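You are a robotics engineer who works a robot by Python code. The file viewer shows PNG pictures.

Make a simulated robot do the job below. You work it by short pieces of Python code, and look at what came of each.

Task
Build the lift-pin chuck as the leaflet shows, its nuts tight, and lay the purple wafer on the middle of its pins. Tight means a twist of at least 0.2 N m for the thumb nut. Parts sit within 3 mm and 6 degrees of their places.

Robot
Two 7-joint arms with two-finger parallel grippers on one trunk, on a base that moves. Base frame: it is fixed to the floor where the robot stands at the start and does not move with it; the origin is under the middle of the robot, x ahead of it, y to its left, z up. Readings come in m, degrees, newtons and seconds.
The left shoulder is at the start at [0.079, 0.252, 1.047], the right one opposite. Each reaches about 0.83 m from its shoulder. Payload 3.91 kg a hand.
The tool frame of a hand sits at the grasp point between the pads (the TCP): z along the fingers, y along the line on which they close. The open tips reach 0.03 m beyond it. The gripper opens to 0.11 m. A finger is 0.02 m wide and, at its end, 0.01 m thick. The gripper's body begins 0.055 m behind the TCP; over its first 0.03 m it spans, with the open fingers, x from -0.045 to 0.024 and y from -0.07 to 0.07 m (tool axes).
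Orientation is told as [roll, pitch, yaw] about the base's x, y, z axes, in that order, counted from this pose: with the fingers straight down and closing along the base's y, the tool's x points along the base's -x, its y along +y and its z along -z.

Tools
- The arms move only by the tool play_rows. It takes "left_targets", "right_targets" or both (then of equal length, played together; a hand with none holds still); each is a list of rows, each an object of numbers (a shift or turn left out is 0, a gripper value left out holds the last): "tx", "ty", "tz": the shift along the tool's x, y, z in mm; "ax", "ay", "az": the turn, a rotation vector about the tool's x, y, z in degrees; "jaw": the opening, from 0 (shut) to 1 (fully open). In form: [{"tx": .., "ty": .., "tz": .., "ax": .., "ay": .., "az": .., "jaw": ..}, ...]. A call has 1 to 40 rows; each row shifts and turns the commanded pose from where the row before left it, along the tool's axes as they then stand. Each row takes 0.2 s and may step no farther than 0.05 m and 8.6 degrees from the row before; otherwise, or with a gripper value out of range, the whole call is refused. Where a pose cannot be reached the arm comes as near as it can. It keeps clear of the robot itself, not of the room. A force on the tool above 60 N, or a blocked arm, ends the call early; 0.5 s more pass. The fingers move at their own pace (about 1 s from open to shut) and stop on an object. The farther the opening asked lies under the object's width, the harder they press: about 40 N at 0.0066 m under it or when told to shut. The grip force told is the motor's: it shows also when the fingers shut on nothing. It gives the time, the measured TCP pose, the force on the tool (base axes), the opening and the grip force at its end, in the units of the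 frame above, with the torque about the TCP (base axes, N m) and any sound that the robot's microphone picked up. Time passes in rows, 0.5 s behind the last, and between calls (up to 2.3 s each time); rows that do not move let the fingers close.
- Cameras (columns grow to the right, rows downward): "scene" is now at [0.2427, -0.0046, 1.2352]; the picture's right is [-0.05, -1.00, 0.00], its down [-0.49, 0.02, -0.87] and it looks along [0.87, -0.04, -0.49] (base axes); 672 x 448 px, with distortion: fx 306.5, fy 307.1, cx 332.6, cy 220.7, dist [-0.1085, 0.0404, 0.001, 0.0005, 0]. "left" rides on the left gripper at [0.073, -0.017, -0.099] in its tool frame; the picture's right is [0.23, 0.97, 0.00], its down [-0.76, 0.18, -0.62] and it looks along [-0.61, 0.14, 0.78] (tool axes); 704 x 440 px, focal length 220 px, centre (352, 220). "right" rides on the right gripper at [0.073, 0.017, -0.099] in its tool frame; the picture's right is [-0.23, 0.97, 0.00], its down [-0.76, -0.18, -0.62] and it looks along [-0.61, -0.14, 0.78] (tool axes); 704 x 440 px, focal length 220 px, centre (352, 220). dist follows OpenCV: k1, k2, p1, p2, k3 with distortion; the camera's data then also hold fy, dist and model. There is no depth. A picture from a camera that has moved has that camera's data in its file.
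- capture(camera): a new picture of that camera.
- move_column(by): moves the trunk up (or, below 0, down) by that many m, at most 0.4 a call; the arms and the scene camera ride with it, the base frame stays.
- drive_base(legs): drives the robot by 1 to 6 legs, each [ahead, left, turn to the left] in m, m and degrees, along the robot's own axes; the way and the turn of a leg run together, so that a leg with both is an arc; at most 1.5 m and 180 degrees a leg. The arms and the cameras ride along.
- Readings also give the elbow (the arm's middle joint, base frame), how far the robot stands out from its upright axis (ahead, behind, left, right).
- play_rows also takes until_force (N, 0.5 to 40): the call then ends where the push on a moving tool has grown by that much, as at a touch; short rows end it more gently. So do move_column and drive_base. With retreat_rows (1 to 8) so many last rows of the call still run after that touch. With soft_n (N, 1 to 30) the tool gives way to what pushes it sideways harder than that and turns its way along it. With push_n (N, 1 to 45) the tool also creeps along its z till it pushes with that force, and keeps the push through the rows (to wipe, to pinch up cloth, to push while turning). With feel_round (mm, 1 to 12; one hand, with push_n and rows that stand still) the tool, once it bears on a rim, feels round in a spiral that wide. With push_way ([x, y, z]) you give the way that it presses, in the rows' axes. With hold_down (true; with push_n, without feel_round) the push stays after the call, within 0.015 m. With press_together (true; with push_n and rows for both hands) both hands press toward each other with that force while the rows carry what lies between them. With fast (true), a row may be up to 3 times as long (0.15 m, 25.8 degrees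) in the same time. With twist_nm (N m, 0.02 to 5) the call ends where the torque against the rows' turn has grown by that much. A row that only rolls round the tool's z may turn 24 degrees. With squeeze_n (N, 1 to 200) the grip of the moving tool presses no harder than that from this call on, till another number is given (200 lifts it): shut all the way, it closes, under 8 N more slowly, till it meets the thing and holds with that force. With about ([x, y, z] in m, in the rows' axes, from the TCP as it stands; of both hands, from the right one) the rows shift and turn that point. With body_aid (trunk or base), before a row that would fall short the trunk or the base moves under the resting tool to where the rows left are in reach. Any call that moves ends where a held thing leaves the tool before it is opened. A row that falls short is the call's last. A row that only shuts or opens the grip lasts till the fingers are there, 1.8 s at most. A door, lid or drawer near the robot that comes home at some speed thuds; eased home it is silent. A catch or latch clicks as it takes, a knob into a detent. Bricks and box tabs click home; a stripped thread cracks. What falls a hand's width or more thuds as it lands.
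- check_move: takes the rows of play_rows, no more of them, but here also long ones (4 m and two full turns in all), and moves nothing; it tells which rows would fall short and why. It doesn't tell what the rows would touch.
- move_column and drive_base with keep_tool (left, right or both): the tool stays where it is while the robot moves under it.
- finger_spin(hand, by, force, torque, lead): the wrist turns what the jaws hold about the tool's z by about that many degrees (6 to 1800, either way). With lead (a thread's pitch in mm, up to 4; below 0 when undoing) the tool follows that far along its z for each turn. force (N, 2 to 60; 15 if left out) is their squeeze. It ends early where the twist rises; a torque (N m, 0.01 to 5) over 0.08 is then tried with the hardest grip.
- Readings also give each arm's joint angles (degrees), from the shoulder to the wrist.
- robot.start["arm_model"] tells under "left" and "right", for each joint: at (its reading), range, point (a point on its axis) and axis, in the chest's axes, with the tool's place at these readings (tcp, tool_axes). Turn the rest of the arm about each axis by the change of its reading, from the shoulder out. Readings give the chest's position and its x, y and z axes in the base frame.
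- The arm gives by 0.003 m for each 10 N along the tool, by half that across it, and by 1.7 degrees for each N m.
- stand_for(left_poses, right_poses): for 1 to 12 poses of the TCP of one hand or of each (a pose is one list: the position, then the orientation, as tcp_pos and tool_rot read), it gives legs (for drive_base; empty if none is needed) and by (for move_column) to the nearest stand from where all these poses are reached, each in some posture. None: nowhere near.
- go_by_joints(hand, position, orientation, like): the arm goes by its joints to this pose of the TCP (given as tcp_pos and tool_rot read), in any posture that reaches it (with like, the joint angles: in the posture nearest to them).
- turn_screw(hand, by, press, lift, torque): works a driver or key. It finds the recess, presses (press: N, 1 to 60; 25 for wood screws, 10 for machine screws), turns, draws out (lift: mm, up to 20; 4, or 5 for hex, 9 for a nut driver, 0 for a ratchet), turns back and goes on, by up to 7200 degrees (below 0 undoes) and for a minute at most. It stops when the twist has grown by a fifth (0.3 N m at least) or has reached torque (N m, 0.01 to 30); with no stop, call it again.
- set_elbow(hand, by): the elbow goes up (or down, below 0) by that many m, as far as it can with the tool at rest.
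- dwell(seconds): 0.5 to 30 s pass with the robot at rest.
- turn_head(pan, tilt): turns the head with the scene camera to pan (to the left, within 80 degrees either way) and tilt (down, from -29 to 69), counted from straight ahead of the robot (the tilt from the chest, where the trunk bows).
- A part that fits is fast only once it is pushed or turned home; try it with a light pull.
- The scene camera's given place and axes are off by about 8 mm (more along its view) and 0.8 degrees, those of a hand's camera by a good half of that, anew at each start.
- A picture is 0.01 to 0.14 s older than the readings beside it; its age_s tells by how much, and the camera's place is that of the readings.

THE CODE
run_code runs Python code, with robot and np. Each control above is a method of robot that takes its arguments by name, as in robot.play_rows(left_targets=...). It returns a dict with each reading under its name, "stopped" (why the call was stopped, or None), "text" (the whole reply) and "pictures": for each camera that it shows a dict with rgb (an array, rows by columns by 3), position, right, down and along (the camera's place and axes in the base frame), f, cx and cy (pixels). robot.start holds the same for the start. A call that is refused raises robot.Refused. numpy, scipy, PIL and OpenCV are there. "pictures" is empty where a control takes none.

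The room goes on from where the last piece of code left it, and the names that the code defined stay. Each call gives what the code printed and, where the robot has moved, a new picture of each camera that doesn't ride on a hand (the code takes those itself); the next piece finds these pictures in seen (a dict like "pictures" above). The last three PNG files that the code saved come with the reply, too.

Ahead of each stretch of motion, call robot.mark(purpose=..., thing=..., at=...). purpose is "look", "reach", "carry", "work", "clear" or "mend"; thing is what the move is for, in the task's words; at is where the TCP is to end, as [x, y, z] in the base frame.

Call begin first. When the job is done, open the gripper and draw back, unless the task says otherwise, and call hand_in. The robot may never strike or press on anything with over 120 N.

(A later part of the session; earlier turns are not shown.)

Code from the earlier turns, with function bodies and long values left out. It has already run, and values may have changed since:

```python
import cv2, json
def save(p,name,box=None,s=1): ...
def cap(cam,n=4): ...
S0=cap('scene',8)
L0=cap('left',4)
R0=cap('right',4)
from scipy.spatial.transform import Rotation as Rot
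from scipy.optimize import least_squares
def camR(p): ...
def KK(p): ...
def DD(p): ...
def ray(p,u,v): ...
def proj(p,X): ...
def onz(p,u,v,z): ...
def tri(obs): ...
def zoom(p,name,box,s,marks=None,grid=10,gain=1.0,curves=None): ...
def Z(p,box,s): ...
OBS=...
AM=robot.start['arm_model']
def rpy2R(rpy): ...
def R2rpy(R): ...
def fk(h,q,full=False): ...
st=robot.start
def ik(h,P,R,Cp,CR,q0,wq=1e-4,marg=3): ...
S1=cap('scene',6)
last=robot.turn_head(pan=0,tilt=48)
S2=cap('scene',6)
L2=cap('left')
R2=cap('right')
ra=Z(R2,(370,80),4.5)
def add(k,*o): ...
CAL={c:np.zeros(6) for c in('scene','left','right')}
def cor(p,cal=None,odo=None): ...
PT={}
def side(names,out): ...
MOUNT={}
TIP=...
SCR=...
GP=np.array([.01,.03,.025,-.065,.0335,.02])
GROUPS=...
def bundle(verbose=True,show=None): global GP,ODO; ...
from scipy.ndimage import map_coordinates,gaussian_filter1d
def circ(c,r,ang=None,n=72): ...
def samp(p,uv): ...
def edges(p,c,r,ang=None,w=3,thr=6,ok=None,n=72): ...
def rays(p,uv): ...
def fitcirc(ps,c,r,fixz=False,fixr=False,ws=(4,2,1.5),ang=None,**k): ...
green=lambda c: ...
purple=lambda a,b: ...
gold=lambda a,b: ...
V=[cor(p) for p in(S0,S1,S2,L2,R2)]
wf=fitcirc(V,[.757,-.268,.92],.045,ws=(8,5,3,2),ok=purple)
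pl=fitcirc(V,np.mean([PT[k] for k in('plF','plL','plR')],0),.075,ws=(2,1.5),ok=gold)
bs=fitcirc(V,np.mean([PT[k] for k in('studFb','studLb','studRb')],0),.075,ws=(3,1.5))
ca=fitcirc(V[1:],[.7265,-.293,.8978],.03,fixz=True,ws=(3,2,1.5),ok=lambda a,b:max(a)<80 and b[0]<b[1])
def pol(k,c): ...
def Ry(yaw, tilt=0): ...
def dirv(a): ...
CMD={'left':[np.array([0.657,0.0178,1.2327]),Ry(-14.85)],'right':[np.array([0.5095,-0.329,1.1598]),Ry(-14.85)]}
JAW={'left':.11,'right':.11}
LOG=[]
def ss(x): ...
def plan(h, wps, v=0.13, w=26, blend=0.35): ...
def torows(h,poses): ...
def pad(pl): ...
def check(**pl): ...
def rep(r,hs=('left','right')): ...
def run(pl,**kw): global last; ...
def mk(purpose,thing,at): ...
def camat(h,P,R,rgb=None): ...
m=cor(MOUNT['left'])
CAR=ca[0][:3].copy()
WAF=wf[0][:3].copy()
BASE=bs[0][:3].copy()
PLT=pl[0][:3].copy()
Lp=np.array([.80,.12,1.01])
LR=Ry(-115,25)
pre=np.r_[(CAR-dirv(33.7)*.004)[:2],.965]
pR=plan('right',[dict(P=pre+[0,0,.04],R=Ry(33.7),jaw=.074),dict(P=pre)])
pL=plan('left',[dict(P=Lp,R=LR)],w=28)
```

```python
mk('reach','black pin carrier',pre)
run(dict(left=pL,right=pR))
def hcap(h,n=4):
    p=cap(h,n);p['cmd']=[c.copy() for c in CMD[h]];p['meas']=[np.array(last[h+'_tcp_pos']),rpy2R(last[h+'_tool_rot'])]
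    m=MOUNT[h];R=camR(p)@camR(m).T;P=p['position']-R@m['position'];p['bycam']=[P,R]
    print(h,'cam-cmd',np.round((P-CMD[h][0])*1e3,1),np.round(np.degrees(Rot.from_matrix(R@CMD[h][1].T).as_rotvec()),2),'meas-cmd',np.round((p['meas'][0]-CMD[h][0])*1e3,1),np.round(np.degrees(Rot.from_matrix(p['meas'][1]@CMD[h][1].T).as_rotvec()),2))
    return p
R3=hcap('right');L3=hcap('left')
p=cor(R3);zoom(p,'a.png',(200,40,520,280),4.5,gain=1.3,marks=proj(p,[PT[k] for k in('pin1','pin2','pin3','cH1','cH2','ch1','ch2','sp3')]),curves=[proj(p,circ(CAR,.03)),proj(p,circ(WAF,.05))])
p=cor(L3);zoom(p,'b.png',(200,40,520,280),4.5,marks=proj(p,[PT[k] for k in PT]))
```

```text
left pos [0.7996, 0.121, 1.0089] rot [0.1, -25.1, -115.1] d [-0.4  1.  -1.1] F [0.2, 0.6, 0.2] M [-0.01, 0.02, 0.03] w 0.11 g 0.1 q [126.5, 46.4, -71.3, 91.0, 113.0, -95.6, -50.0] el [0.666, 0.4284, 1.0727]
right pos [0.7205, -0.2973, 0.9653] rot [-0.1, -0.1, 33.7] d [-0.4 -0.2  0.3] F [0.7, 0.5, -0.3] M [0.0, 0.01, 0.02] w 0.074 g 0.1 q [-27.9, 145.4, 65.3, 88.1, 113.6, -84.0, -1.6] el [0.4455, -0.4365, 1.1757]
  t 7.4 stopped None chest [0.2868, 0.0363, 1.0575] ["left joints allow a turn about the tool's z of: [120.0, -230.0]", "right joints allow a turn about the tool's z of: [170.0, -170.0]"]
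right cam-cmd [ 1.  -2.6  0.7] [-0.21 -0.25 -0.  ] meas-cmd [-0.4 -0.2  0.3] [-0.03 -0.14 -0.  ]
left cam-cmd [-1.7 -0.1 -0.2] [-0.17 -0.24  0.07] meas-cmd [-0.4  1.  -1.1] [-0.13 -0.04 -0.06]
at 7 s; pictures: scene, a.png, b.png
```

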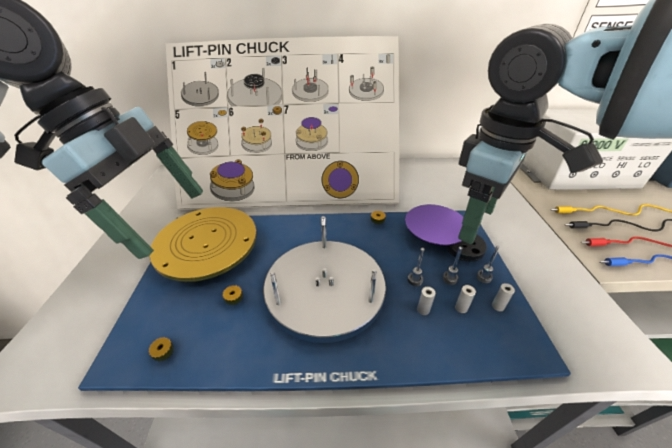

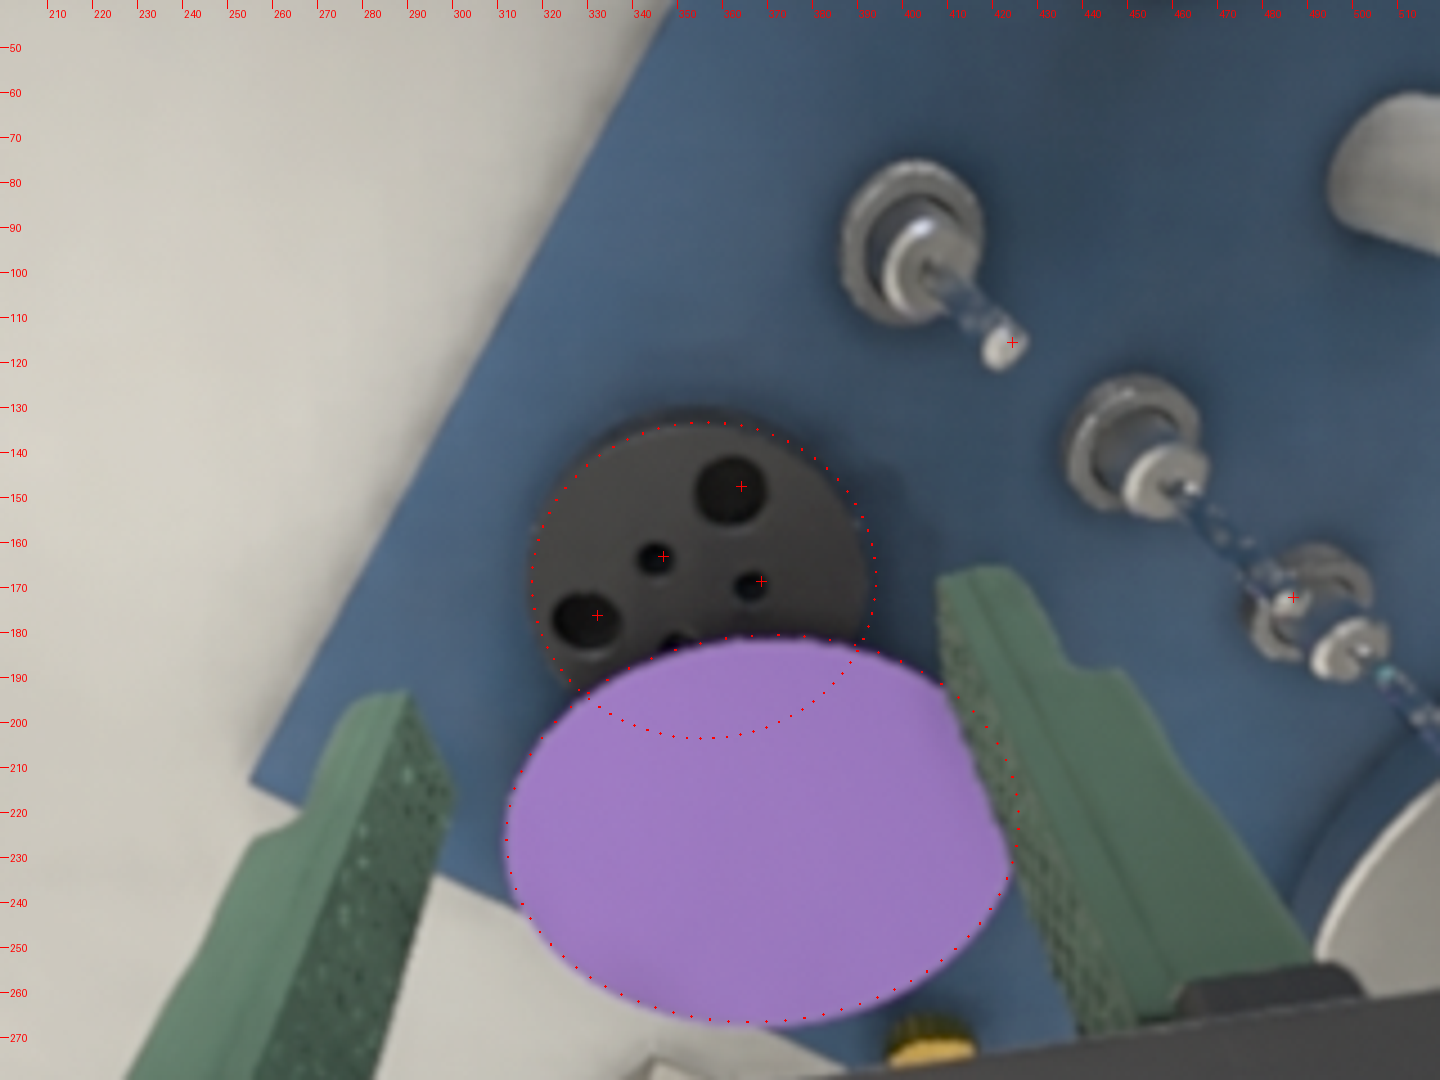

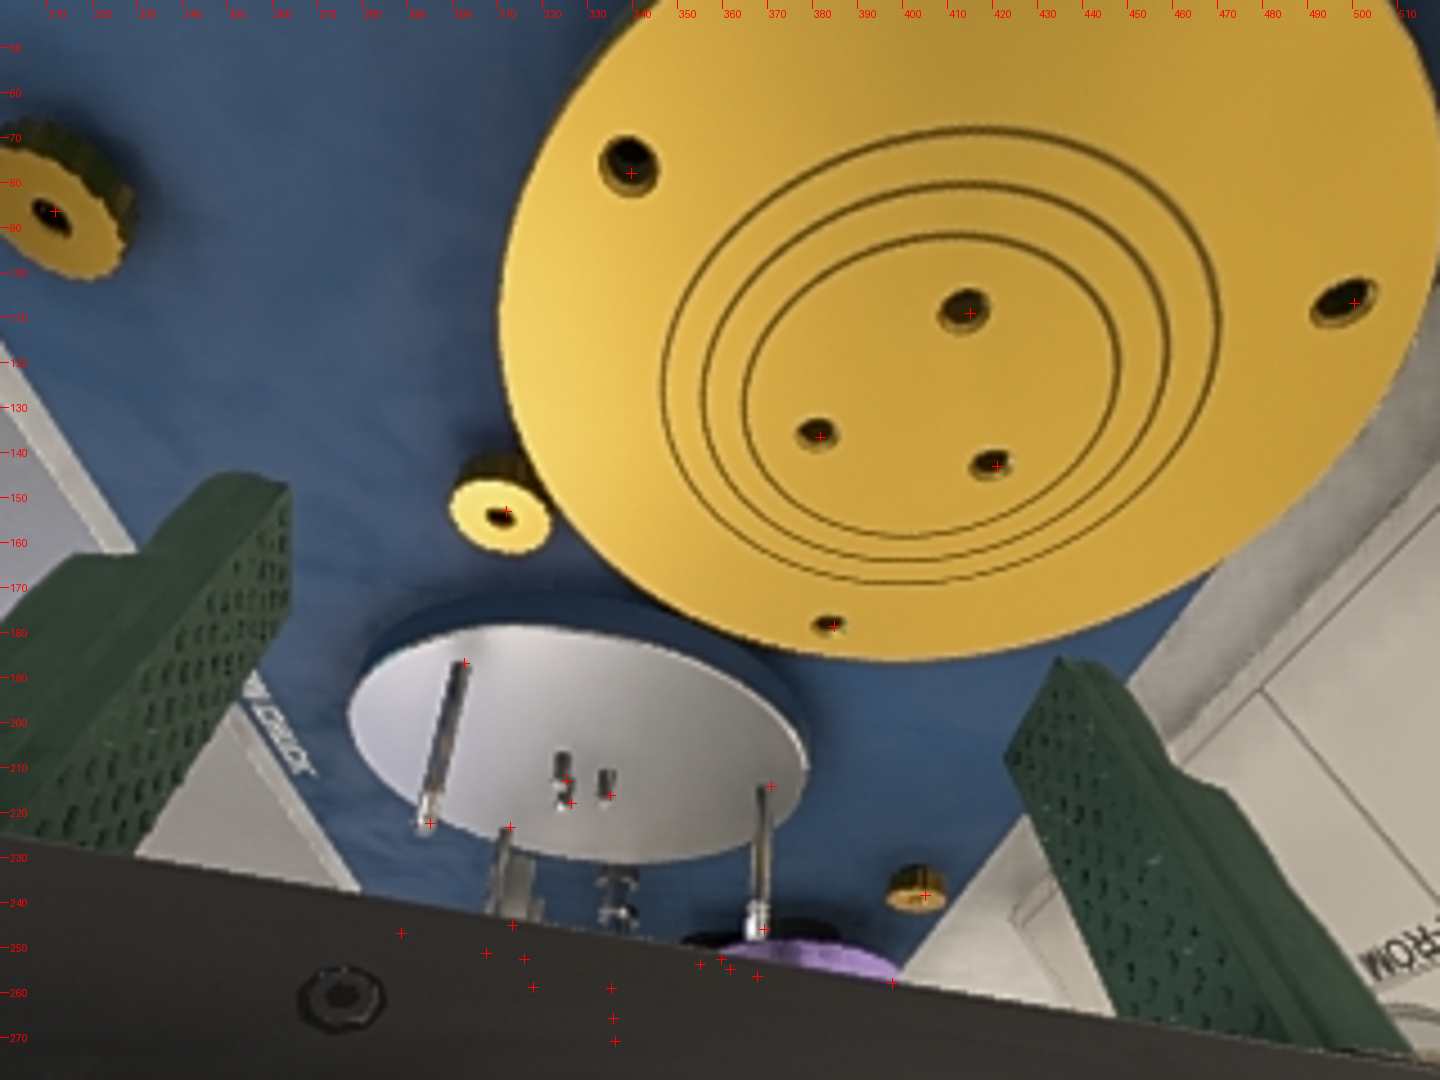

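```python
def setpose(p,P,R):
    m=MOUNT[p['cam']];M=R@camR(m);p.update(position=P+R@m['position'],right=M[:,0],down=M[:,1],along=M[:,2],tcp=[P,R])
def fuse(p,w=(.4,.45,.15)):
    L=[p['cmd'],p['meas'],p['bycam']]
    setpose(p,sum(a*l[0] for a,l in zip(w,L)),Rot.from_matrix([l[1] for l in L]).mean(w).as_matrix());return p
fuse(R3);fuse(L3)
setpose(L0,np.array([.4255,.0755,1.2333]),Ry(.08));setpose(R0,np.array([.372,-.2974,1.1597]),rpy2R([-.05,-.1,.1]))
setpose(L2,np.array([.6571,.0176,1.2322]),Ry(-14.85));setpose(R2,np.array([.5096,-.3292,1.1598]),rpy2R([-.02,-.1,-14.86]))
r3=Z(R3,(200,40),4.5);l3=Z(L3,(200,40),4.5)
add('pin3',r3(1005,348));add('pin2',r3(1290,603));add('cH1',r3(730,491));OBS['cH2']=[r3(586,621),ra(189,601)];add('ch1',r3(655,559));add('ch2',r3(751,586))
add('nutA',l3(52,217));add('nutB',l3(501,517));add('nutC',l3(916,899));add('plL',l3(629,167));add('plF',l3(1344,303));add('plR',l3(829,625));add('piL',l3(964,311));add('piN',l3(818,435));add('piR',l3(991,465))
add('studLb',l3(460,665));add('studLt',l3(425,829));add('studFb',l3(764,787));add('studFt',l3(757,935));add('studRb',l3(504,829));add('dowL',l3(561,783));add('dowF',l3(604,797));add('dowR',l3(564,808))
def cor(p,cal=None,dl=None):
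    c=(cal or CAL)[p['cam']];dl=p.get('dl',np.zeros(6)) if dl is None else dl
    R=camR(p);pos=np.array(p['position'])+R@c[:3]+dl[:3];R=Rot.from_rotvec(dl[3:]).as_matrix()@R@Rot.from_rotvec(c[3:]).as_matrix()
    q=dict(p);q.update(position=pos,right=R[:,0],down=R[:,1],along=R[:,2]);return q
TIPX=[('right',.074,0,(200+408/4.5-.5,40+690/4.5-.5)),('right',.074,1,(200+457/4.5-.5,40+795/4.5-.5)),('right',.074,2,(200+937/4.5-.5,40+577/4.5-.5))]
def bundle(verbose=True,show=None):
    global GP
    ks=[k for k in OBS if len(OBS[k])>1];cams=['scene','left','right'];pics={}
    for i,k in enumerate(ks):
        for p,u,v in OBS[k]: pics.setdefault(id(p),(p,[],[]));pics[id(p)][1].append(i);pics[id(p)][2].append((u,v))
    pics=list(pics.values());n0=24+6*len(pics)
    x0=np.r_[np.concatenate([CAL[c] for c in cams]),GP,np.concatenate([p.get('dl',np.zeros(6)) for p,_,_ in pics]),np.concatenate([PT[k] if k in PT else tri([(cor(p),u,v) for p,u,v in OBS[k]])[0] for k in ks])]
    def f(x,pr=False):
        cal={c:x[6*i:6*i+6] for i,c in enumerate(cams)};g=x[18:24];X=x[n0:].reshape(-1,3);r=[]
        for j,(p,ii,uv) in enumerate(pics):
            dl=x[24+6*j:30+6*j];r.append(((proj(cor(p,cal,dl),X[ii])-uv)/0.4).ravel())
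            r.append(dl/(np.array([.001]*3+[.0026]*3) if p['cam']=='scene' else np.array([.0005]*3+[.0012]*3)))
        for c,s in zip(cams,(1,.6,.6)): r.append(cal[c]/(s*np.array([.005,.005,.008,.009,.009,.009])))
        r.append((g[:2]-[.01,.03])/.0007)
        for h in('left','right'):
            m=cor(MOUNT[h],cal)
            e1=proj(m,[[xx,y,g[1]] for y in(-.055,.055) for xx in(g[0],-g[0])])-TIP[h]
            e2=proj(m,[[g[2],y,g[3]] for y in(-g[4],-g[5],g[5],g[4])])-SCR[h]
            r+=[e1.ravel()/.4,e2.ravel()/1.]
            for hh,w,i,uv in TIPX:
                if hh==h: r.append((proj(m,[g[0]*(1-2*(i%2)),w*(i//2-.5),g[1]])[0]-uv)/.5)
            if pr: print(h,np.round(e1.ravel(),1),np.round(e2.ravel(),1))
        D=dict(zip(ks,X))
        for gg in GROUPS:
            z=np.array([D[k][2] for k in gg]);r.append((z-z.mean())/.0003)
        return np.concatenate(r)
    s=least_squares(f,x0,loss='soft_l1',x_scale=.005,max_nfev=25);f(s.x,True)
    for i,c in enumerate(cams): CAL[c]=s.x[6*i:6*i+6]
    for j,(p,_,_) in enumerate(pics): p['dl']=s.x[24+6*j:30+6*j]
    print([(p['cam'],np.round(p['dl'][:3]*1e3,1).tolist()) for p,_,_ in pics])
    GP=s.x[18:24];PT.update(zip(ks,s.x[n0:].reshape(-1,3)))
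    sd=np.sqrt(np.diag(np.linalg.inv(s.jac.T@s.jac)))
    for i,c in enumerate(cams): print(c,CAL[c][:3]*1e3,np.degrees(CAL[c][3:]),'sd',sd[6*i:6*i+3]*1e3)
    print('GP',GP,'cost',s.cost,len(s.fun))
    if verbose:
        for i,k in enumerate(ks):
            if show is None or any(k.startswith(a) for a in show): print(k,PT[k],'sd',np.round(sd[n0+3*i:n0+3+3*i]*1e3,1),'res',[round(float(np.linalg.norm(proj(cor(p),PT[k])[0]-[u,v])),1) for p,u,v in OBS[k]])
bundle()
V=[cor(p) for p in(S0,S1,S2,L2,R2,R3,L3)]
wf=fitcirc(V[:6],WAF,.05,ws=(3,2),ok=purple);print('wafer',wf)
ca=fitcirc([V[5]],np.r_[CAR[:2],PT['ch1'][2]],.03,fixz=True,ws=(3,2,1.5),thr=3,ok=lambda a,b:max(a)<80 and b[0]<b[1]);print('carrier',ca)
for k,r in(('cH1',.006),('cH2',.006),('ch1',.003),('ch2',.003)):
    x=fitcirc([V[5]],np.r_[PT[k][:2],PT['ch1'][2]],r,fixz=True,ws=(2,1.5),thr=2);d=x[0][:2]-ca[0][:2];print(k,x,np.hypot(*d),np.degrees(np.arctan2(d[1],d[0])))
```

```text
left [ 0.1 -0.1  0.3 -0.6  0.3  0.2 -0.1  0.5] [-0.1  0.2  0.1  0.1 -0.2 -0.1 -1.4 -0.5]
right [-0.4 -0.5  0.3  0.4  0.2  0.2 -0.2 -0.3] [-0.5 -0.2 -0.5  0.3 -0.1  0.   0.1  0. ]
[('left', [-0.0, 0.0, 0.3]), ('right', [0.3, 0.4, -0.1]), ('scene', [-0.2, -0.0, 0.2]), ('right', [0.1, 0.4, -0.2]), ('left', [-0.1, -0.4, 0.4]), ('scene', [0.1, 0.2, -0.3]), ('right', [-0.3, -0.9, -0.3]), ('left', [0.0, 0.1, -0.0])]
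scene [-4.2861  5.2563  0.5719] [-1.0241 -0.3126  0.6162] sd [1.3834 1.578  1.0679]
left [-1.6441  3.5378  3.9465] [-0.1166  0.8393 -0.0414] sd [0.2615 0.5404 0.659 ]
right [-0.0239 -3.5896  4.8798] [-0.1567 -0.1218  0.1024] sd [0.2287 0.5648 0.6582]
GP [ 0.0097  0.0297  0.0221 -0.0621  0.0461  0.0253] cost 60.66969541313628 413
matFR [ 0.5174 -0.2911  0.884 ] sd [0.7 0.7 1.1] res [0.7, 0.7, 0.1, 0.2]
matFL [0.6555 0.2278 0.884 ] sd [0.9 1.1 1.1] res [0.3, 0.2, 0.4, 0.5]
sp3 [ 0.6161 -0.2721  0.9212] sd [0.6 0.6 1. ] res [0.1, 0.1, 0.0, 0.2, 0.2, 0.3]
sp2 [ 0.6291 -0.224   0.9213] sd [0.6 0.5 1. ] res [0.3, 0.2, 0.1, 0.1, 0.1, 0.1]
sp1 [ 0.6418 -0.1757  0.9213] sd [0.6 0.5 1. ] res [0.3, 0.0, 0.0, 0.2, 0.2]
pin3 [ 0.6628 -0.284   0.9462] sd [0.5 0.6 0.9] res [0.4, 0.4, 0.5, 1.1, 0.4, 0.4, 0.1]
pin2 [ 0.6755 -0.2363  0.9465] sd [0.5 0.6 0.9] res [0.0, 0.2, 0.2, 0.4, 0.8, 0.1]
pin1 [ 0.6887 -0.1883  0.9463] sd [0.7 0.6 1. ] res [0.3, 0.2, 0.3, 0.3]
nutA [0.6725 0.139  0.8998] sd [0.6 0.5 0.9] res [0.2, 0.4, 0.2, 0.1, 0.0, 0.2]
nutB [0.7282 0.0548 0.8999] sd [0.6 0.6 0.9] res [0.1, 0.2, 0.0, 0.2, 1.2, 0.2]
studLb [ 0.6932 -0.0005  0.9027] sd [0.6 0.6 0.9] res [0.2, 0.2, 0.4, 0.4, 0.3, 0.1]
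studLt [ 0.6936 -0.0014  0.9566] sd [0.5 0.6 0.9] res [1.2, 1.1, 0.2, 0.4, 0.3, 0.4]
studFb [ 0.7739 -0.0814  0.9027] sd [0.7 0.6 0.9] res [0.2, 0.1, 0.4, 0.4, 1.0, 0.4]
nutC [ 0.8248 -0.1894  0.8998] sd [0.9 0.9 0.9] res [0.2, 0.5, 0.1]
matBR [ 0.8045 -0.3677  0.884 ] sd [1.1 1.  1.1] res [0.3, 0.2, 0.3]
matBL [0.944  0.1514 0.884 ] sd [1.6 1.1 1.1] res [0.3, 0.2]
plF [0.8944 0.1007 0.918 ] sd [0.7 0.6 0.9] res [0.0, 0.4, 0.1, 0.0]
plL [0.7867 0.1396 0.9179] sd [0.6 0.6 0.9] res [0.0, 0.3, 0.1]
plR [0.8067 0.0274 0.918 ] sd [0.6 0.6 0.9] res [0.3, 0.1, 0.4, 0.1]
piN [0.8095 0.0858 0.9181] sd [0.6 0.6 0.9] res [0.1, 0.3, 0.3, 0.2]
piL [0.8361 0.1081 0.918 ] sd [0.6 0.6 0.9] res [0.1, 0.1, 0.1, 0.1]
piR [0.842  0.0739 0.9181] sd [0.6 0.6 0.9] res [0.1, 0.0, 0.0, 0.0]
studFt [ 0.7743 -0.0822  0.9567] sd [0.6 0.6 0.9] res [0.3, 0.3, 0.2, 0.3]
studRb [ 0.6639 -0.1106  0.9028] sd [0.6 0.6 1. ] res [0.3, 0.4, 0.5, 0.3]
studRt [ 0.6641 -0.1113  0.9566] sd [0.7 0.8 1. ] res [0.4, 0.4]
dowF [ 0.7204 -0.0672  0.9131] sd [0.7 0.6 1. ] res [0.7, 0.2, 0.8, 0.4]
dowL [ 0.7083 -0.0553  0.9131] sd [0.6 0.6 1. ] res [0.5, 0.6, 0.4, 0.1]
dowR [ 0.7042 -0.0723  0.9133] sd [0.6 0.6 1. ] res [0.3, 0.0, 0.3]
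cH1 [ 0.7033 -0.2964  0.8973] sd [0.6 0.6 1.1] res [0.1, 0.2, 0.3, 0.0]
cH2 [ 0.7333 -0.3116  0.8988] sd [2.2 0.7 3.8] res [0.0, 0.0]
ch1 [ 0.7189 -0.3039  0.8973] sd [0.7 0.6 1.1] res [0.0, 0.3, 0.2, 0.1]
ch2 [ 0.7175 -0.2867  0.8974] sd [0.7 0.6 1.1] res [0.0, 0.4, 0.2, 0.1]
wafer (array([ 0.7663, -0.2648,  0.9101,  0.0501]), [68, 71, 71, 43, 48, 62], 0.36)
carrier (array([ 0.7232, -0.2949,  0.8973,  0.0296]), [44], 0.14)
cH1 (array([ 0.7035, -0.2962,  0.8973,  0.0059]), [72], 0.07) 0.019772885869411245 -176.2245088677156
cH2 (array([ 0.7342, -0.3114,  0.8973,  0.006 ]), [72], 0.15) 0.01984879375057615 -56.18530795526328
ch1 (array([ 0.7188, -0.3037,  0.8973,  0.0031]), [72], 0.08) 0.009863969685821669 -116.18198287963524
ch2 (array([ 0.7178, -0.2866,  0.8973,  0.0029]), [72], 0.08) 0.009930633690376747 123.1113765003802
at 7 s; pictures: none, as the robot has not moved
```

```python
def act(p):
    q=cor(p);m=cor(MOUNT[p['cam']]);R=camR(q)@camR(m).T;return q['position']-R@m['position'],R
def off(p): return act(p)[0]-p['cmd'][0]
print(off(R3),off(L3))
CAR=np.array([.7233,-.295,.8973]);WAF=wf[0][:3].copy()
G=np.r_[(CAR-dirv(34.5)*.004-off(R3))[:2],.918]
mk('reach','black pin carrier',G)
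def grip(h,poses,j): return poses+[(poses[-1][0],poses[-1][1],j)] if poses else [(CMD[h][0],CMD[h][1],j)]
pR=plan('right',[dict(P=G,R=Ry(34.5),T=1.2)])
run(dict(right=grip('right',pR+[pR[-1]],0)),squeeze_n=25)
R4=fuse(hcap('right'))
p=cor(R4);zoom(p,'a.png',(220,100,500,290),5,gain=1.5,curves=[proj(p,circ(CAR,.03)),proj(p,circ(WAF,.05))])
```

```text
[-0.0003 -0.0014 -0.0001] [-0.0003  0.0005 -0.0006]
right pos [0.72, -0.2977, 0.9174] rot [-0.1, -0.1, 34.3] d [-0.3 -1.9 -0.6] F [0.3, -0.6, -0.4] M [0.0, -0.01, -0.01] w 0.0593 g 23.1 q [-31.4, 145.0, 62.9, 90.6, 110.8, -78.6, -0.5] el [0.4515, -0.4432, 1.1569]
  t 9.9 stopped None chest [0.2868, 0.0364, 1.0575] ['left_mean force: [-0.08, -0.11, -0.12]', 'right_mean force: [-0.01, -0.09, 0.36]', "right joints allow a turn about the tool's z of: [170.0, -170.0]"]
right cam-cmd [ 0.5 -1.5 -0.3] [-0.11 -0.16 -0.24] meas-cmd [-0.3 -1.9 -0.6] [-0.03 -0.14 -0.2 ]
at 10 s; pictures: scene, a.png
```

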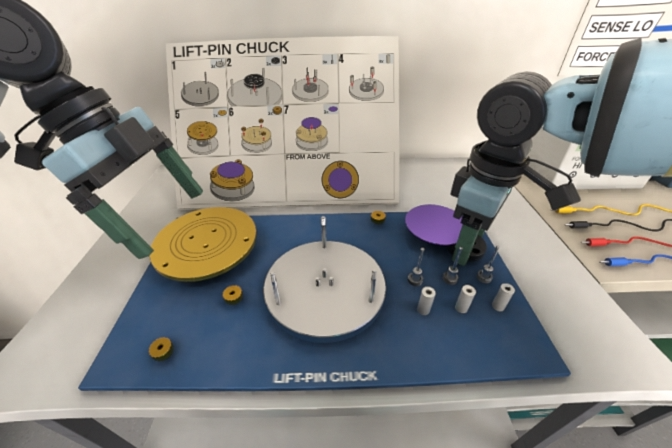

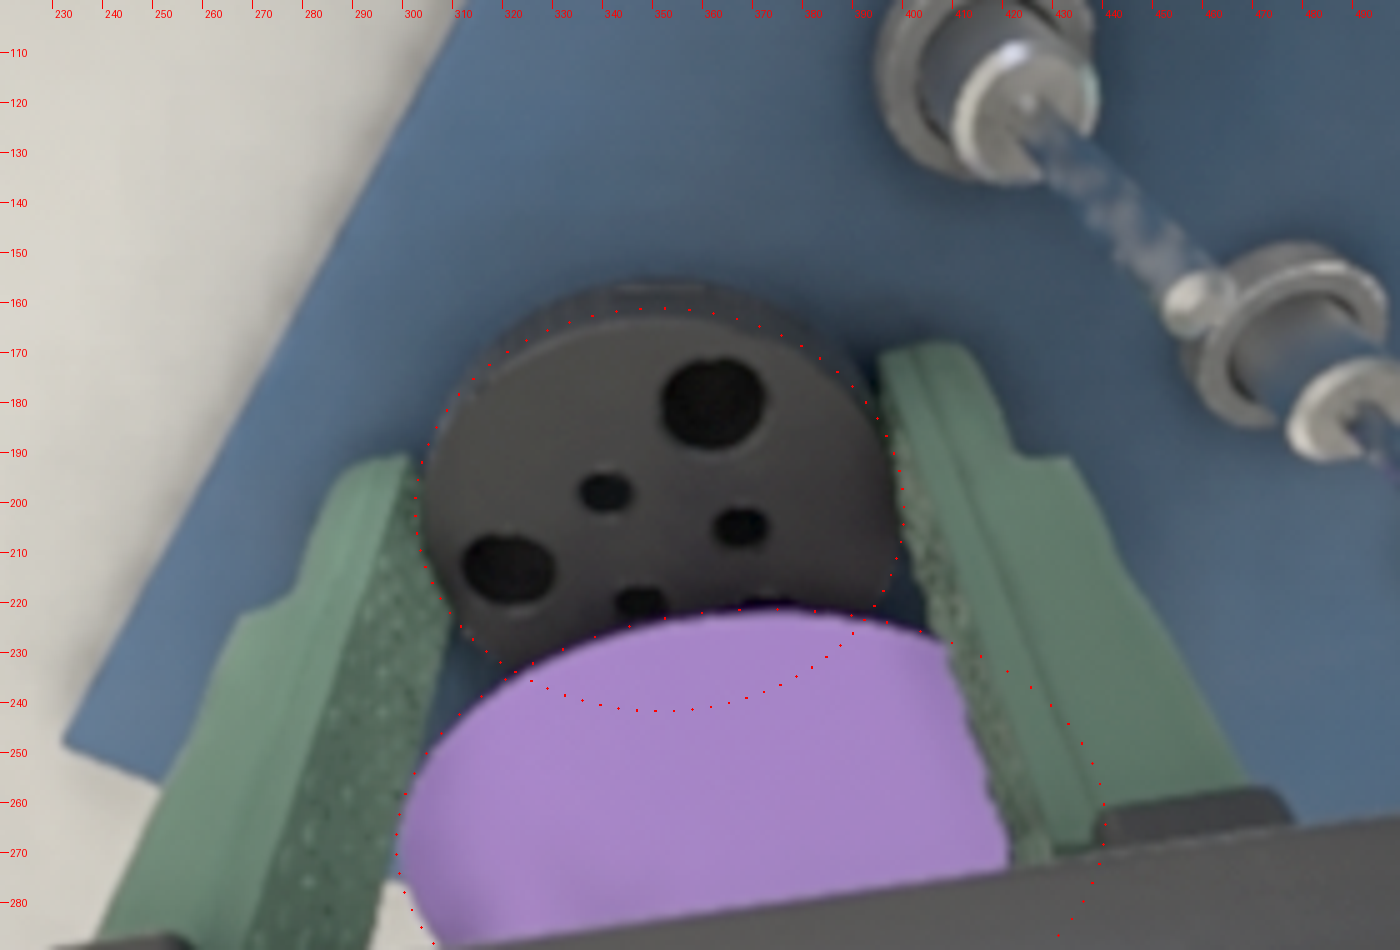

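```python
P0=CMD['right'][0];BASE=np.array([.7105,-.0645,.9027])
P1=P0-dirv(34.5)*.031-dirv(124.5)*.031+[0,0,.003]
yaw=34.5-18.9
Pt=np.r_[(BASE-dirv(yaw)*.0048+[0,.001,0])[:2],.951]
mk('carry','black pin carrier',np.r_[Pt[:2],.935])
pR=plan('right',[dict(P=P0+[0,0,.003],T=.4),dict(P=P1,T=1.0,blend=.5),dict(P=np.r_[P1[:2],1.008],T=1.0,blend=.2),dict(P=np.r_[Pt[:2],1.008],R=Ry(yaw),T=1.9),dict(P=Pt,T=1.1,blend=.25)])
check(right=pR)
run(dict(right=pR))
R5=fuse(hcap('right'));L5=fuse(hcap('left'));S5=cap('scene')
p=cor(R5);zoom(p,'a.png',(200,80,520,290),4.5,gain=1.5,marks=proj(p,[PT[k] for k in PT if k[:3] in('stu','dow')]),curves=[proj(p,circ(BASE,.08))])
p=cor(L5);zoom(p,'b.png',(260,160,400,260),8,gain=1.3)
```

```text
22 rows: right hand would fall short: row 12, 13, 14, 15, 16, 17 (row 12: joint 2 at its end (1 is at the shoulder); short by 0.005 m and 0.0 degrees; another posture of the arm reaches the last pose; with body_aid the robot looks for a place from which the rows are in reach)
right pos [0.7113, -0.2531, 1.0081] rot [-0.1, -0.1, 28.8] d [   5.4 -188.3   57.1] F [0.1, -0.8, 0.2] M [-0.01, -0.01, -0.01] w 0.0593 g 22.6 q [-38.7, 146.7, 89.6, 89.2, 105.1, -99.7, 13.5] el [0.4658, -0.4353, 1.1396]
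  t 12.9 stopped None chest [0.287, 0.0378, 1.0577] ['right hand out of reach, approached as far as the arm can: row 12 (row 12: joint 2 at its end (1 is at the shoulder); short by 0.006 m and 0.0 degrees)', "right joints allow a turn about the tool's z of: [160.0, -180.0]"]
right cam-cmd [   6.7 -190.1   56.9] [-0.19 -0.16 13.07] meas-cmd [   5.4 -188.3   57.1] [-0.05 -0.13 13.2 ]
left cam-cmd [-1.9 -0.2 -0. ] [-0.14 -0.26  0.11] meas-cmd [-0.5  0.8 -0.9] [-0.04 -0.08  0.14]
at 13 s; pictures: scene, a.png, b.png
```

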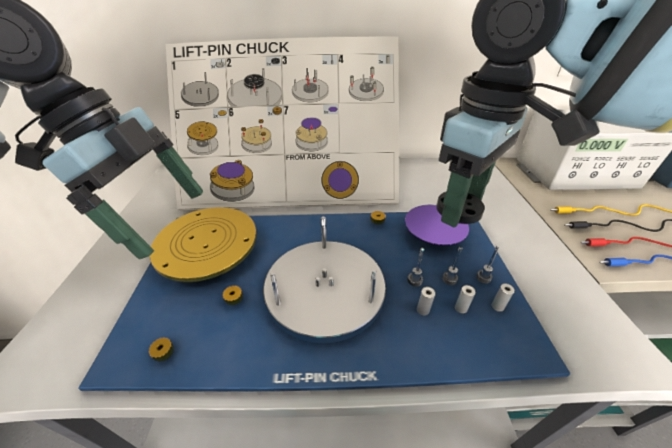

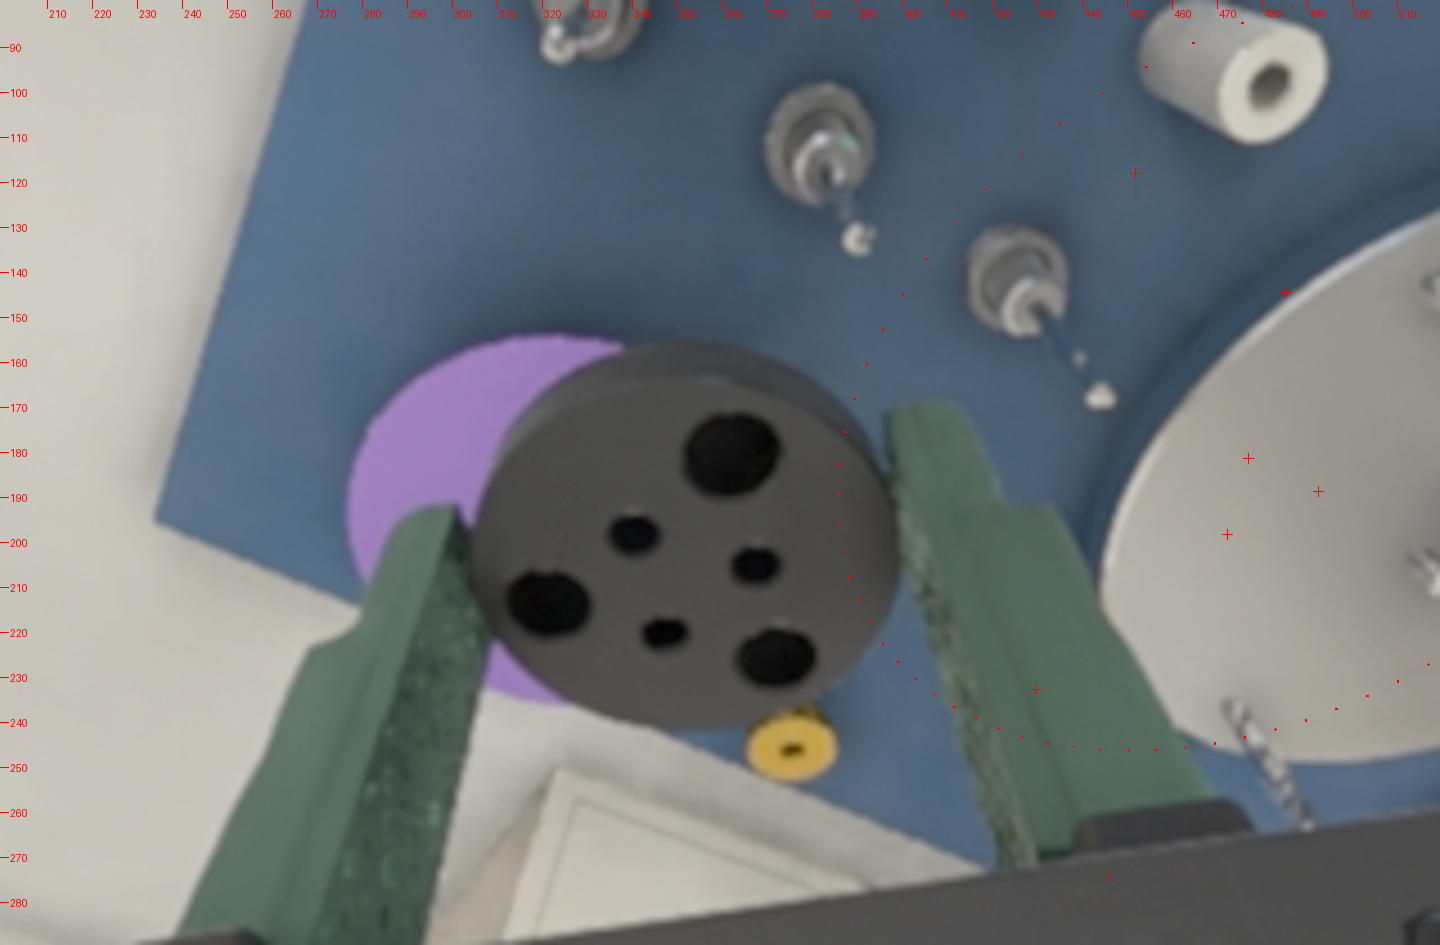

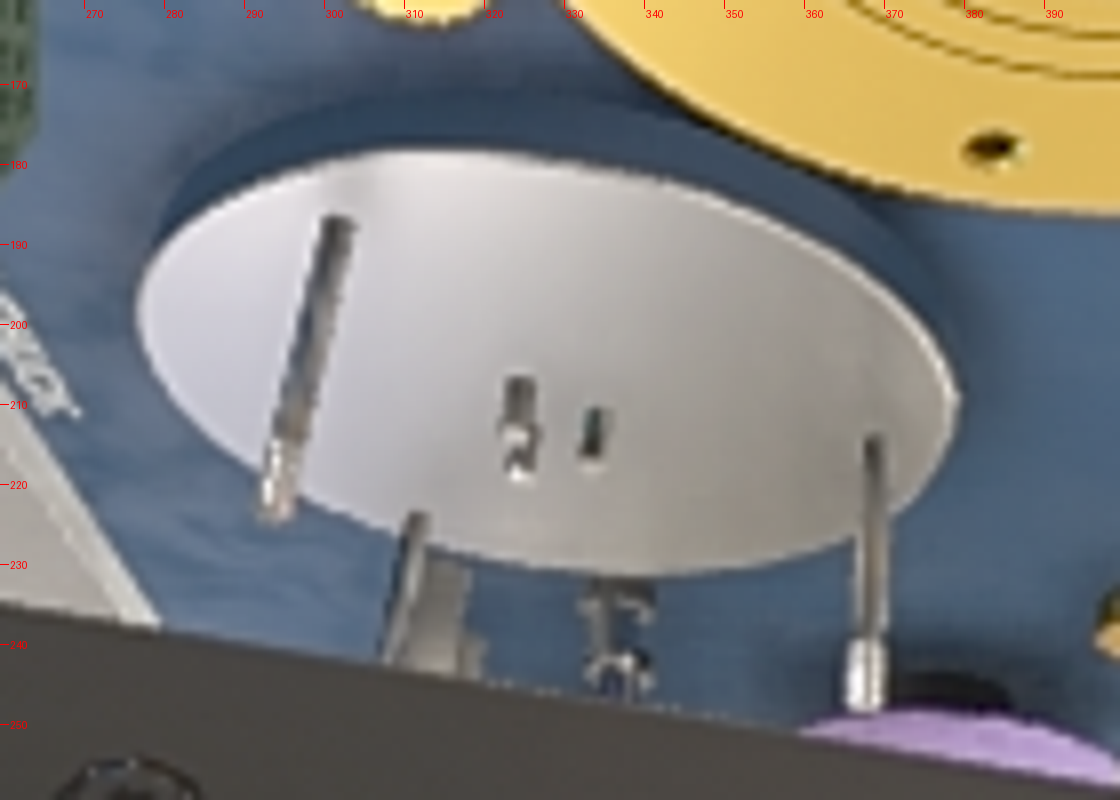

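```python
def chest(r=None):
    r=r or last;M=np.array(r['chest axes']).T;U_,_,Vt=np.linalg.svd(M);return np.array(r['chest position']),U_@Vt
def resync(h,o=(0,0,0)):
    CMD[h]=[np.array(last[h+'_tcp_pos'])-o,rpy2R(last[h+'_tool_rot'])]
print([np.round(x[0],4) for x in pR[9:13]])
resync('right')
Cp,CR=chest();q0=np.array(last['right_joint angles'])
def showq(h,q):
    P,R,pts=fk(h,q,True);print(np.round(q),'tcp',Cp+CR@P,'rpy',np.round(R2rpy(CR@R)),'el',Cp+CR@pts[3])
for z in(1.02,):
    q1,e,_,el=ik('right',np.r_[Pt[:2],z],Ry(yaw),Cp,CR,[138,10,-80,90,100,-100,50]);print(q1,e,el)
    for s in np.linspace(0,1,9): showq('right',q0+(q1-q0)*s)
```

```text
[array([ 0.7118, -0.3159,  1.008 ]), array([ 0.7111, -0.2855,  1.008 ]), array([ 0.7102, -0.2473,  1.008 ]), array([ 0.7092, -0.2051,  1.008 ])]
[ 137.3242    9.1929  -80.1784   84.0355  103.002  -103.1806   47.0965] 2.387347189651334e-07 [ 0.5434 -0.3158  1.1333]
[ -39.  147.   90.   89.  105. -100.   14.] tcp [ 0.7113 -0.2531  1.0077] rpy [-0.  0. 29.] el [ 0.4687 -0.4343  1.1383]
[ -17.  130.   68.   89.  105. -100.   18.] tcp [ 0.659  -0.4363  1.0722] rpy [-9. -4.  2.] el [ 0.3564 -0.4887  1.1887]
[   5.  112.   47.   88.  105. -101.   22.] tcp [ 0.5573 -0.5674  1.0791] rpy [ -2.  -8. -23.] el [ 0.2453 -0.5218  1.167 ]
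[  27.   95.   26.   87.  104. -101.   26.] tcp [ 0.49   -0.6193  1.0101] rpy [ 13.  -4. -39.] el [ 0.1839 -0.5373  1.0866]
[  49.   78.    5.   87.  104. -101.   30.] tcp [ 0.514  -0.587   0.9213] rpy [ 28.   4. -41.] el [ 0.2007 -0.5373  0.9906]
[  71.   61.  -17.   86.  104. -102.   34.] tcp [ 0.6066 -0.4819  0.8854] rpy [ 39.   9. -29.] el [ 0.2885 -0.5195  0.9308]
[  93.   44.  -38.   85.  104. -102.   39.] tcp [ 0.693  -0.3308  0.9205] rpy [ 39.   8. -11.] el [ 0.4073 -0.4784  0.9411]
[ 115.   26.  -59.   85.  103. -103.   43.] tcp [ 0.7215 -0.1761  0.9816] rpy [26.  3.  5.] el [ 0.5049 -0.41    1.0199]
[ 137.    9.  -80.   84.  103. -103.   47.] tcp [ 0.7059 -0.0648  1.02  ] rpy [ 0. -0. 16.] el [ 0.5434 -0.3158  1.1333]
at 13 s; pictures: none, as the robot has not moved
```

```python
from scipy.optimize import minimize
rg=np.array(AM['right']['range'])
qT,e,_,el=ik('right',np.r_[Pt[:2],1.03],Ry(yaw),Cp,CR,[146,10,-88,90,112,-100,50]);print(qT,el)
def traj(qa,qb,n=9):
    o=[]
    for s in np.linspace(0,1,n):
        P,R=fk('right',qa+(qb-qa)*s);o.append(np.r_[Cp+CR@P,np.degrees(np.arccos(-(CR@R)[2,2].clip(-1,1)))])
    return np.array(o)
def dev(T):
    a,b=T[0,:3],T[-1,:3];s=np.clip((T[:,:3]-a)@(b-a)/((b-a)@(b-a)),0,1);return np.linalg.norm(T[:,:3]-a-s[:,None]*(b-a),axis=1)
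def cost(q):
    c=0
    for T in(traj(q0,q),traj(q,qT)):
        c+=np.linalg.norm(np.diff(T[:,:3],axis=0),axis=1).sum()+300*(np.maximum(0,1.03-T[1:,2])**2).sum()+200*(np.maximum(0,dev(T)-.13)**2).sum()+1e-4*(T[:,3]**2).mean()*3
    return c
s=minimize(lambda x:cost(x*50),np.array([100,92,-45,95,105,-100,30])/50,bounds=(rg+[6,-6])/50,method='L-BFGS-B',options=dict(maxiter=40));qM=s.x*50;print(s.fun)
for a,b in((q0,qM),(qM,qT)):
    for t in np.linspace(0,1,7): showq('right',a+(b-a)*t)
    print(dev(traj(a,b)))
```

```text
[144.2334   9.5346 -87.8437  83.0567 110.1072 -97.8695  44.8507] [ 0.532  -0.3144  1.1677]
1.0486773691882374
[ -39.  147.   90.   89.  105. -100.   14.] tcp [ 0.7113 -0.2531  1.0077] rpy [-0.  0. 29.] el [ 0.4687 -0.4343  1.1383]
[ -18.  137.   73.   97.  107. -101.   16.] tcp [ 0.657  -0.3405  1.0698] rpy [-12.   1.  19.] el [ 0.3885 -0.4646  1.2029]
[   2.  127.   57.  105.  110. -103.   19.] tcp [ 0.5817 -0.4072  1.1059] rpy [-16.  -1.   8.] el [ 0.2968 -0.4863  1.2256]
[  22.  117.   41.  114.  112. -104.   22.] tcp [ 0.5075 -0.4425  1.1072] rpy [-13.  -4.   1.] el [ 0.2162 -0.5029  1.2062]
[  43.  107.   25.  122.  114. -106.   25.] tcp [ 0.456  -0.4432  1.0824] rpy [-7. -6. -2.] el [ 0.1665 -0.5172  1.1569]
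[  63.   97.    9.  130.  117. -107.   27.] tcp [ 0.4334 -0.4138  1.0514] rpy [-1. -8.  2.] el [ 0.1582 -0.5303  1.0984]
[  83.   87.   -8.  138.  119. -109.   30.] tcp [ 0.4278 -0.3651  1.0296] rpy [  2. -10.  12.] el [ 0.1896 -0.5405  1.0542]
[0.     0.0652 0.1112 0.1324 0.1294 0.1081 0.0774 0.0409 0.    ]
[  83.   87.   -8.  138.  119. -109.   30.] tcp [ 0.4278 -0.3651  1.0296] rpy [  2. -10.  12.] el [ 0.1896 -0.5405  1.0542]
[  93.   74.  -21.  129.  118. -107.   33.] tcp [ 0.4873 -0.3448  1.0298] rpy [ 15. -13.  11.] el [ 0.2578 -0.5426  1.0197]
[ 104.   61.  -34.  120.  116. -105.   35.] tcp [ 0.5485 -0.305   1.0334] rpy [ 23. -12.  12.] el [ 0.3351 -0.528   1.011 ]
[ 114.   48.  -48.  111.  115. -103.   37.] tcp [ 0.6032 -0.2469  1.0383] rpy [26. -9. 15.] el [ 0.4099 -0.4963  1.0277]
[ 124.   35.  -61.  101.  113. -102.   40.] tcp [ 0.646  -0.1788  1.0401] rpy [22. -4. 18.] el [ 0.472  -0.4484  1.0651]
[ 134.   22.  -74.   92.  112. -100.   42.] tcp [ 0.6781 -0.114   1.036 ] rpy [13. -0. 18.] el [ 0.5139 -0.3866  1.1151]
[144.  10. -88.  83. 110. -98.  45.] tcp [ 0.7059 -0.0648  1.03  ] rpy [-0. -0. 16.] el [ 0.532  -0.3144  1.1677]
[0.     0.0232 0.0408 0.0498 0.0491 0.0397 0.0248 0.0096 0.    ]
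at 13 s; pictures: none, as the robot has not moved
```

```python
P,R=fk('right',qM);PM=Cp+CR@P;RM=CR@R
mk('mend','black pin carrier',np.r_[Pt[:2],1.03])
last=robot.go_by_joints(hand='right',position=PM.tolist(),orientation=R2rpy(RM).tolist(),like=qM.tolist());CMD['right']=[PM,RM];rep(last,['right'])
if np.abs(np.array(last['right_joint angles'])-qM).max()<15:
    last=robot.go_by_joints(hand='right',position=[*map(float,Pt[:2]),1.03],orientation=[0,0,yaw],like=qT.tolist());CMD['right']=[np.r_[Pt[:2],1.03],Ry(yaw)];rep(last,['right'])
    R6=fuse(hcap('right'))
    p=cor(R6);zoom(p,'a.png',(200,60,520,290),4.5,gain=1.5,marks=proj(p,[PT[k] for k in PT if k[:3] in('stu','dow')]),curves=[proj(p,circ(BASE,.08))])
```

```text
right pos [0.4282, -0.365, 1.0292] rot [2.1, -10.2, 11.8] d [ 0.4  0.1 -0.4] F [0.4, -0.3, 0.1] M [-0.01, 0.0, 0.02] w 0.0593 g 23.5 q [68.0, 101.7, 0.6, 138.0, 122.2, -95.1, 21.9] el [0.1408, -0.521, 1.1166]
  t 17.5 stopped None chest [0.2864, 0.037, 1.0572] []
at 18 s; pictures: scene
```

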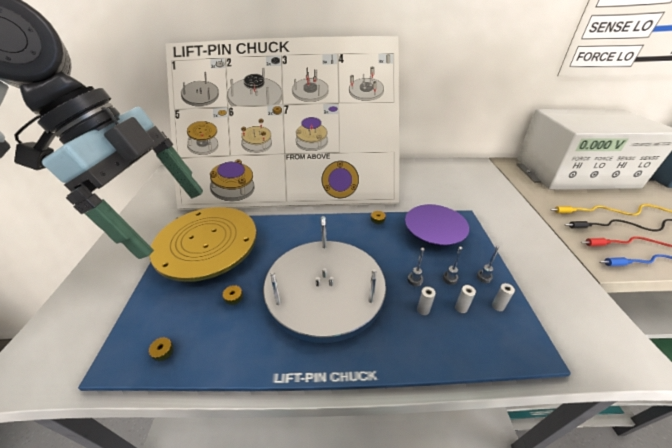

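```python
print(last['text'])
q0=np.array(last['right_joint angles']);Cp,CR=chest()
for z in(1.03,1.05):
  for seed in([146,10,-88,90,112,-100,50],[155,10,-95,90,122,-85,40]):
    q1=ik('right',np.r_[Pt[:2],z],Ry(yaw),Cp,CR,seed)[0];print(z,np.round(q1));print(traj(q0,q1).T)
```

```text
t: 17.5
left_tcp_pos: [0.7995, 0.121, 1.009]
left_tool_rot: [0.0, -25.0, -115.0]
left_wrist_force: [-0.5, 1.0, -0.4]
left_moment: [-0.02, 0.01, -0.03]
left_gripper_width: 0.11
left_grip_force: 0.1
left_joint angles: [126.5, 46.4, -71.3, 91.0, 113.0, -95.6, -49.9]
left_elbow: [0.6632, 0.4223, 1.0705]
right_tcp_pos: [0.4282, -0.365, 1.0292]
right_tool_rot: [2.1, -10.2, 11.8]
right_wrist_force: [0.4, -0.3, 0.1]
right_moment: [-0.01, 0.0, 0.02]
right_gripper_width: 0.0593
right_grip_force: 23.5
right_joint angles: [68.0, 101.7, 0.6, 138.0, 122.2, -95.1, 21.9]
right_elbow: [0.1408, -0.521, 1.1166]
trunk travel left (down, up): [-0.309, 0.206]
robot x, y, heading: [0.2261, 0.0534, -14.9]
stands out: [0.612, 0.314, 0.55, 0.653]
chest position: [0.2864, 0.037, 1.0572]
chest axes: [[0.8089, -0.2147, -0.5474], [0.2566, 0.9665, 0.0], [0.5291, -0.1405, 0.8369]]
head pan, tilt: [-1.4, 37.8]
1.03 [144.   9. -88.  83. 110. -98.  45.]
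[[ 0.4274  0.4653  0.5105  0.5592  0.6051  0.6429  0.6703  0.6897  0.7059]
 [-0.3649 -0.3675 -0.3556 -0.3261 -0.2801 -0.2226 -0.1619 -0.1069 -0.0648]
 [ 1.0295  1.0253  1.0207  1.019   1.0213  1.0256  1.0288  1.0293  1.03  ]
 [10.3734 20.3798 28.786  33.9023 35.0539 31.9839 24.8164 13.9657  0.    ]]
1.03 [ 153.    9. -100.   83.  120.  -89.   41.]
[[ 0.4274  0.4658  0.5118  0.5599  0.6034  0.6376  0.6626  0.6832  0.7059]
 [-0.3649 -0.362  -0.3435 -0.3073 -0.2555 -0.1953 -0.137  -0.0911 -0.0648]
 [ 1.0295  1.0251  1.0224  1.0239  1.0286  1.0328  1.0329  1.0295  1.03  ]
 [10.3734 21.749  31.4282 37.2462 38.4631 34.9213 26.9302 15.0721  0.    ]]
1.05 [ 146.    9.  -87.   81.  111. -100.   44.]
[[ 0.4274  0.4653  0.5106  0.5596  0.606   0.6441  0.6717  0.6907  0.7059]
 [-0.3649 -0.3684 -0.3573 -0.3287 -0.2832 -0.2258 -0.1647 -0.1087 -0.0648]
 [ 1.0295  1.0271  1.0244  1.0248  1.0294  1.0364  1.0426  1.0463  1.05  ]
 [10.3734 20.5207 29.0251 34.1872 35.3245 32.189  24.9314 14.0014  0.    ]]
1.05 [155.   8. -99.  81. 122. -91.  40.]
[[ 0.4274  0.4657  0.5117  0.5601  0.6041  0.6388  0.664   0.6844  0.7059]
 [-0.3649 -0.3629 -0.3456 -0.3104 -0.2594 -0.1995 -0.1407 -0.0935 -0.0648]
 [ 1.0295  1.0268  1.0258  1.0291  1.036   1.0429  1.0461  1.0461  1.05  ]
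 [10.3734 21.8216 31.5462 37.3716 38.5543 34.9529 26.9074 15.0317  0.    ]]
at 18 s; pictures: none, as the robot has not moved
```

```python
mk('carry','black pin carrier',np.r_[Pt[:2],.935])
last=robot.go_by_joints(hand='right',position=[*map(float,Pt[:2]),1.03],orientation=[0,0,yaw],like=[148,9,-93,83,114,-94,43]);CMD['right']=[np.r_[Pt[:2],1.03],Ry(yaw)];rep(last,['right'])
R6=fuse(hcap('right'))
p=cor(R6);zoom(p,'a.png',(200,40,520,270),4.5,gain=1.5,marks=proj(p,[PT[k] for k in PT if k[:3] in('stu','dow')]),curves=[proj(p,circ(BASE,.08))])
```

```text
Traceback (most recent call last):
  File "code24", line 3, in <module>
    last=robot.go_by_joints(hand='right',position=[*map(float,Pt[:2]),1.03],orientation=[0,0,yaw],like=[148,9,-93,83,114,-94,43]);CMD['right']=[np.r_[Pt[:2],1.03],Ry(yaw)];rep(last,['right'])
Refused: it found no way there; nothing moved
at 18 s; pictures: scene
```

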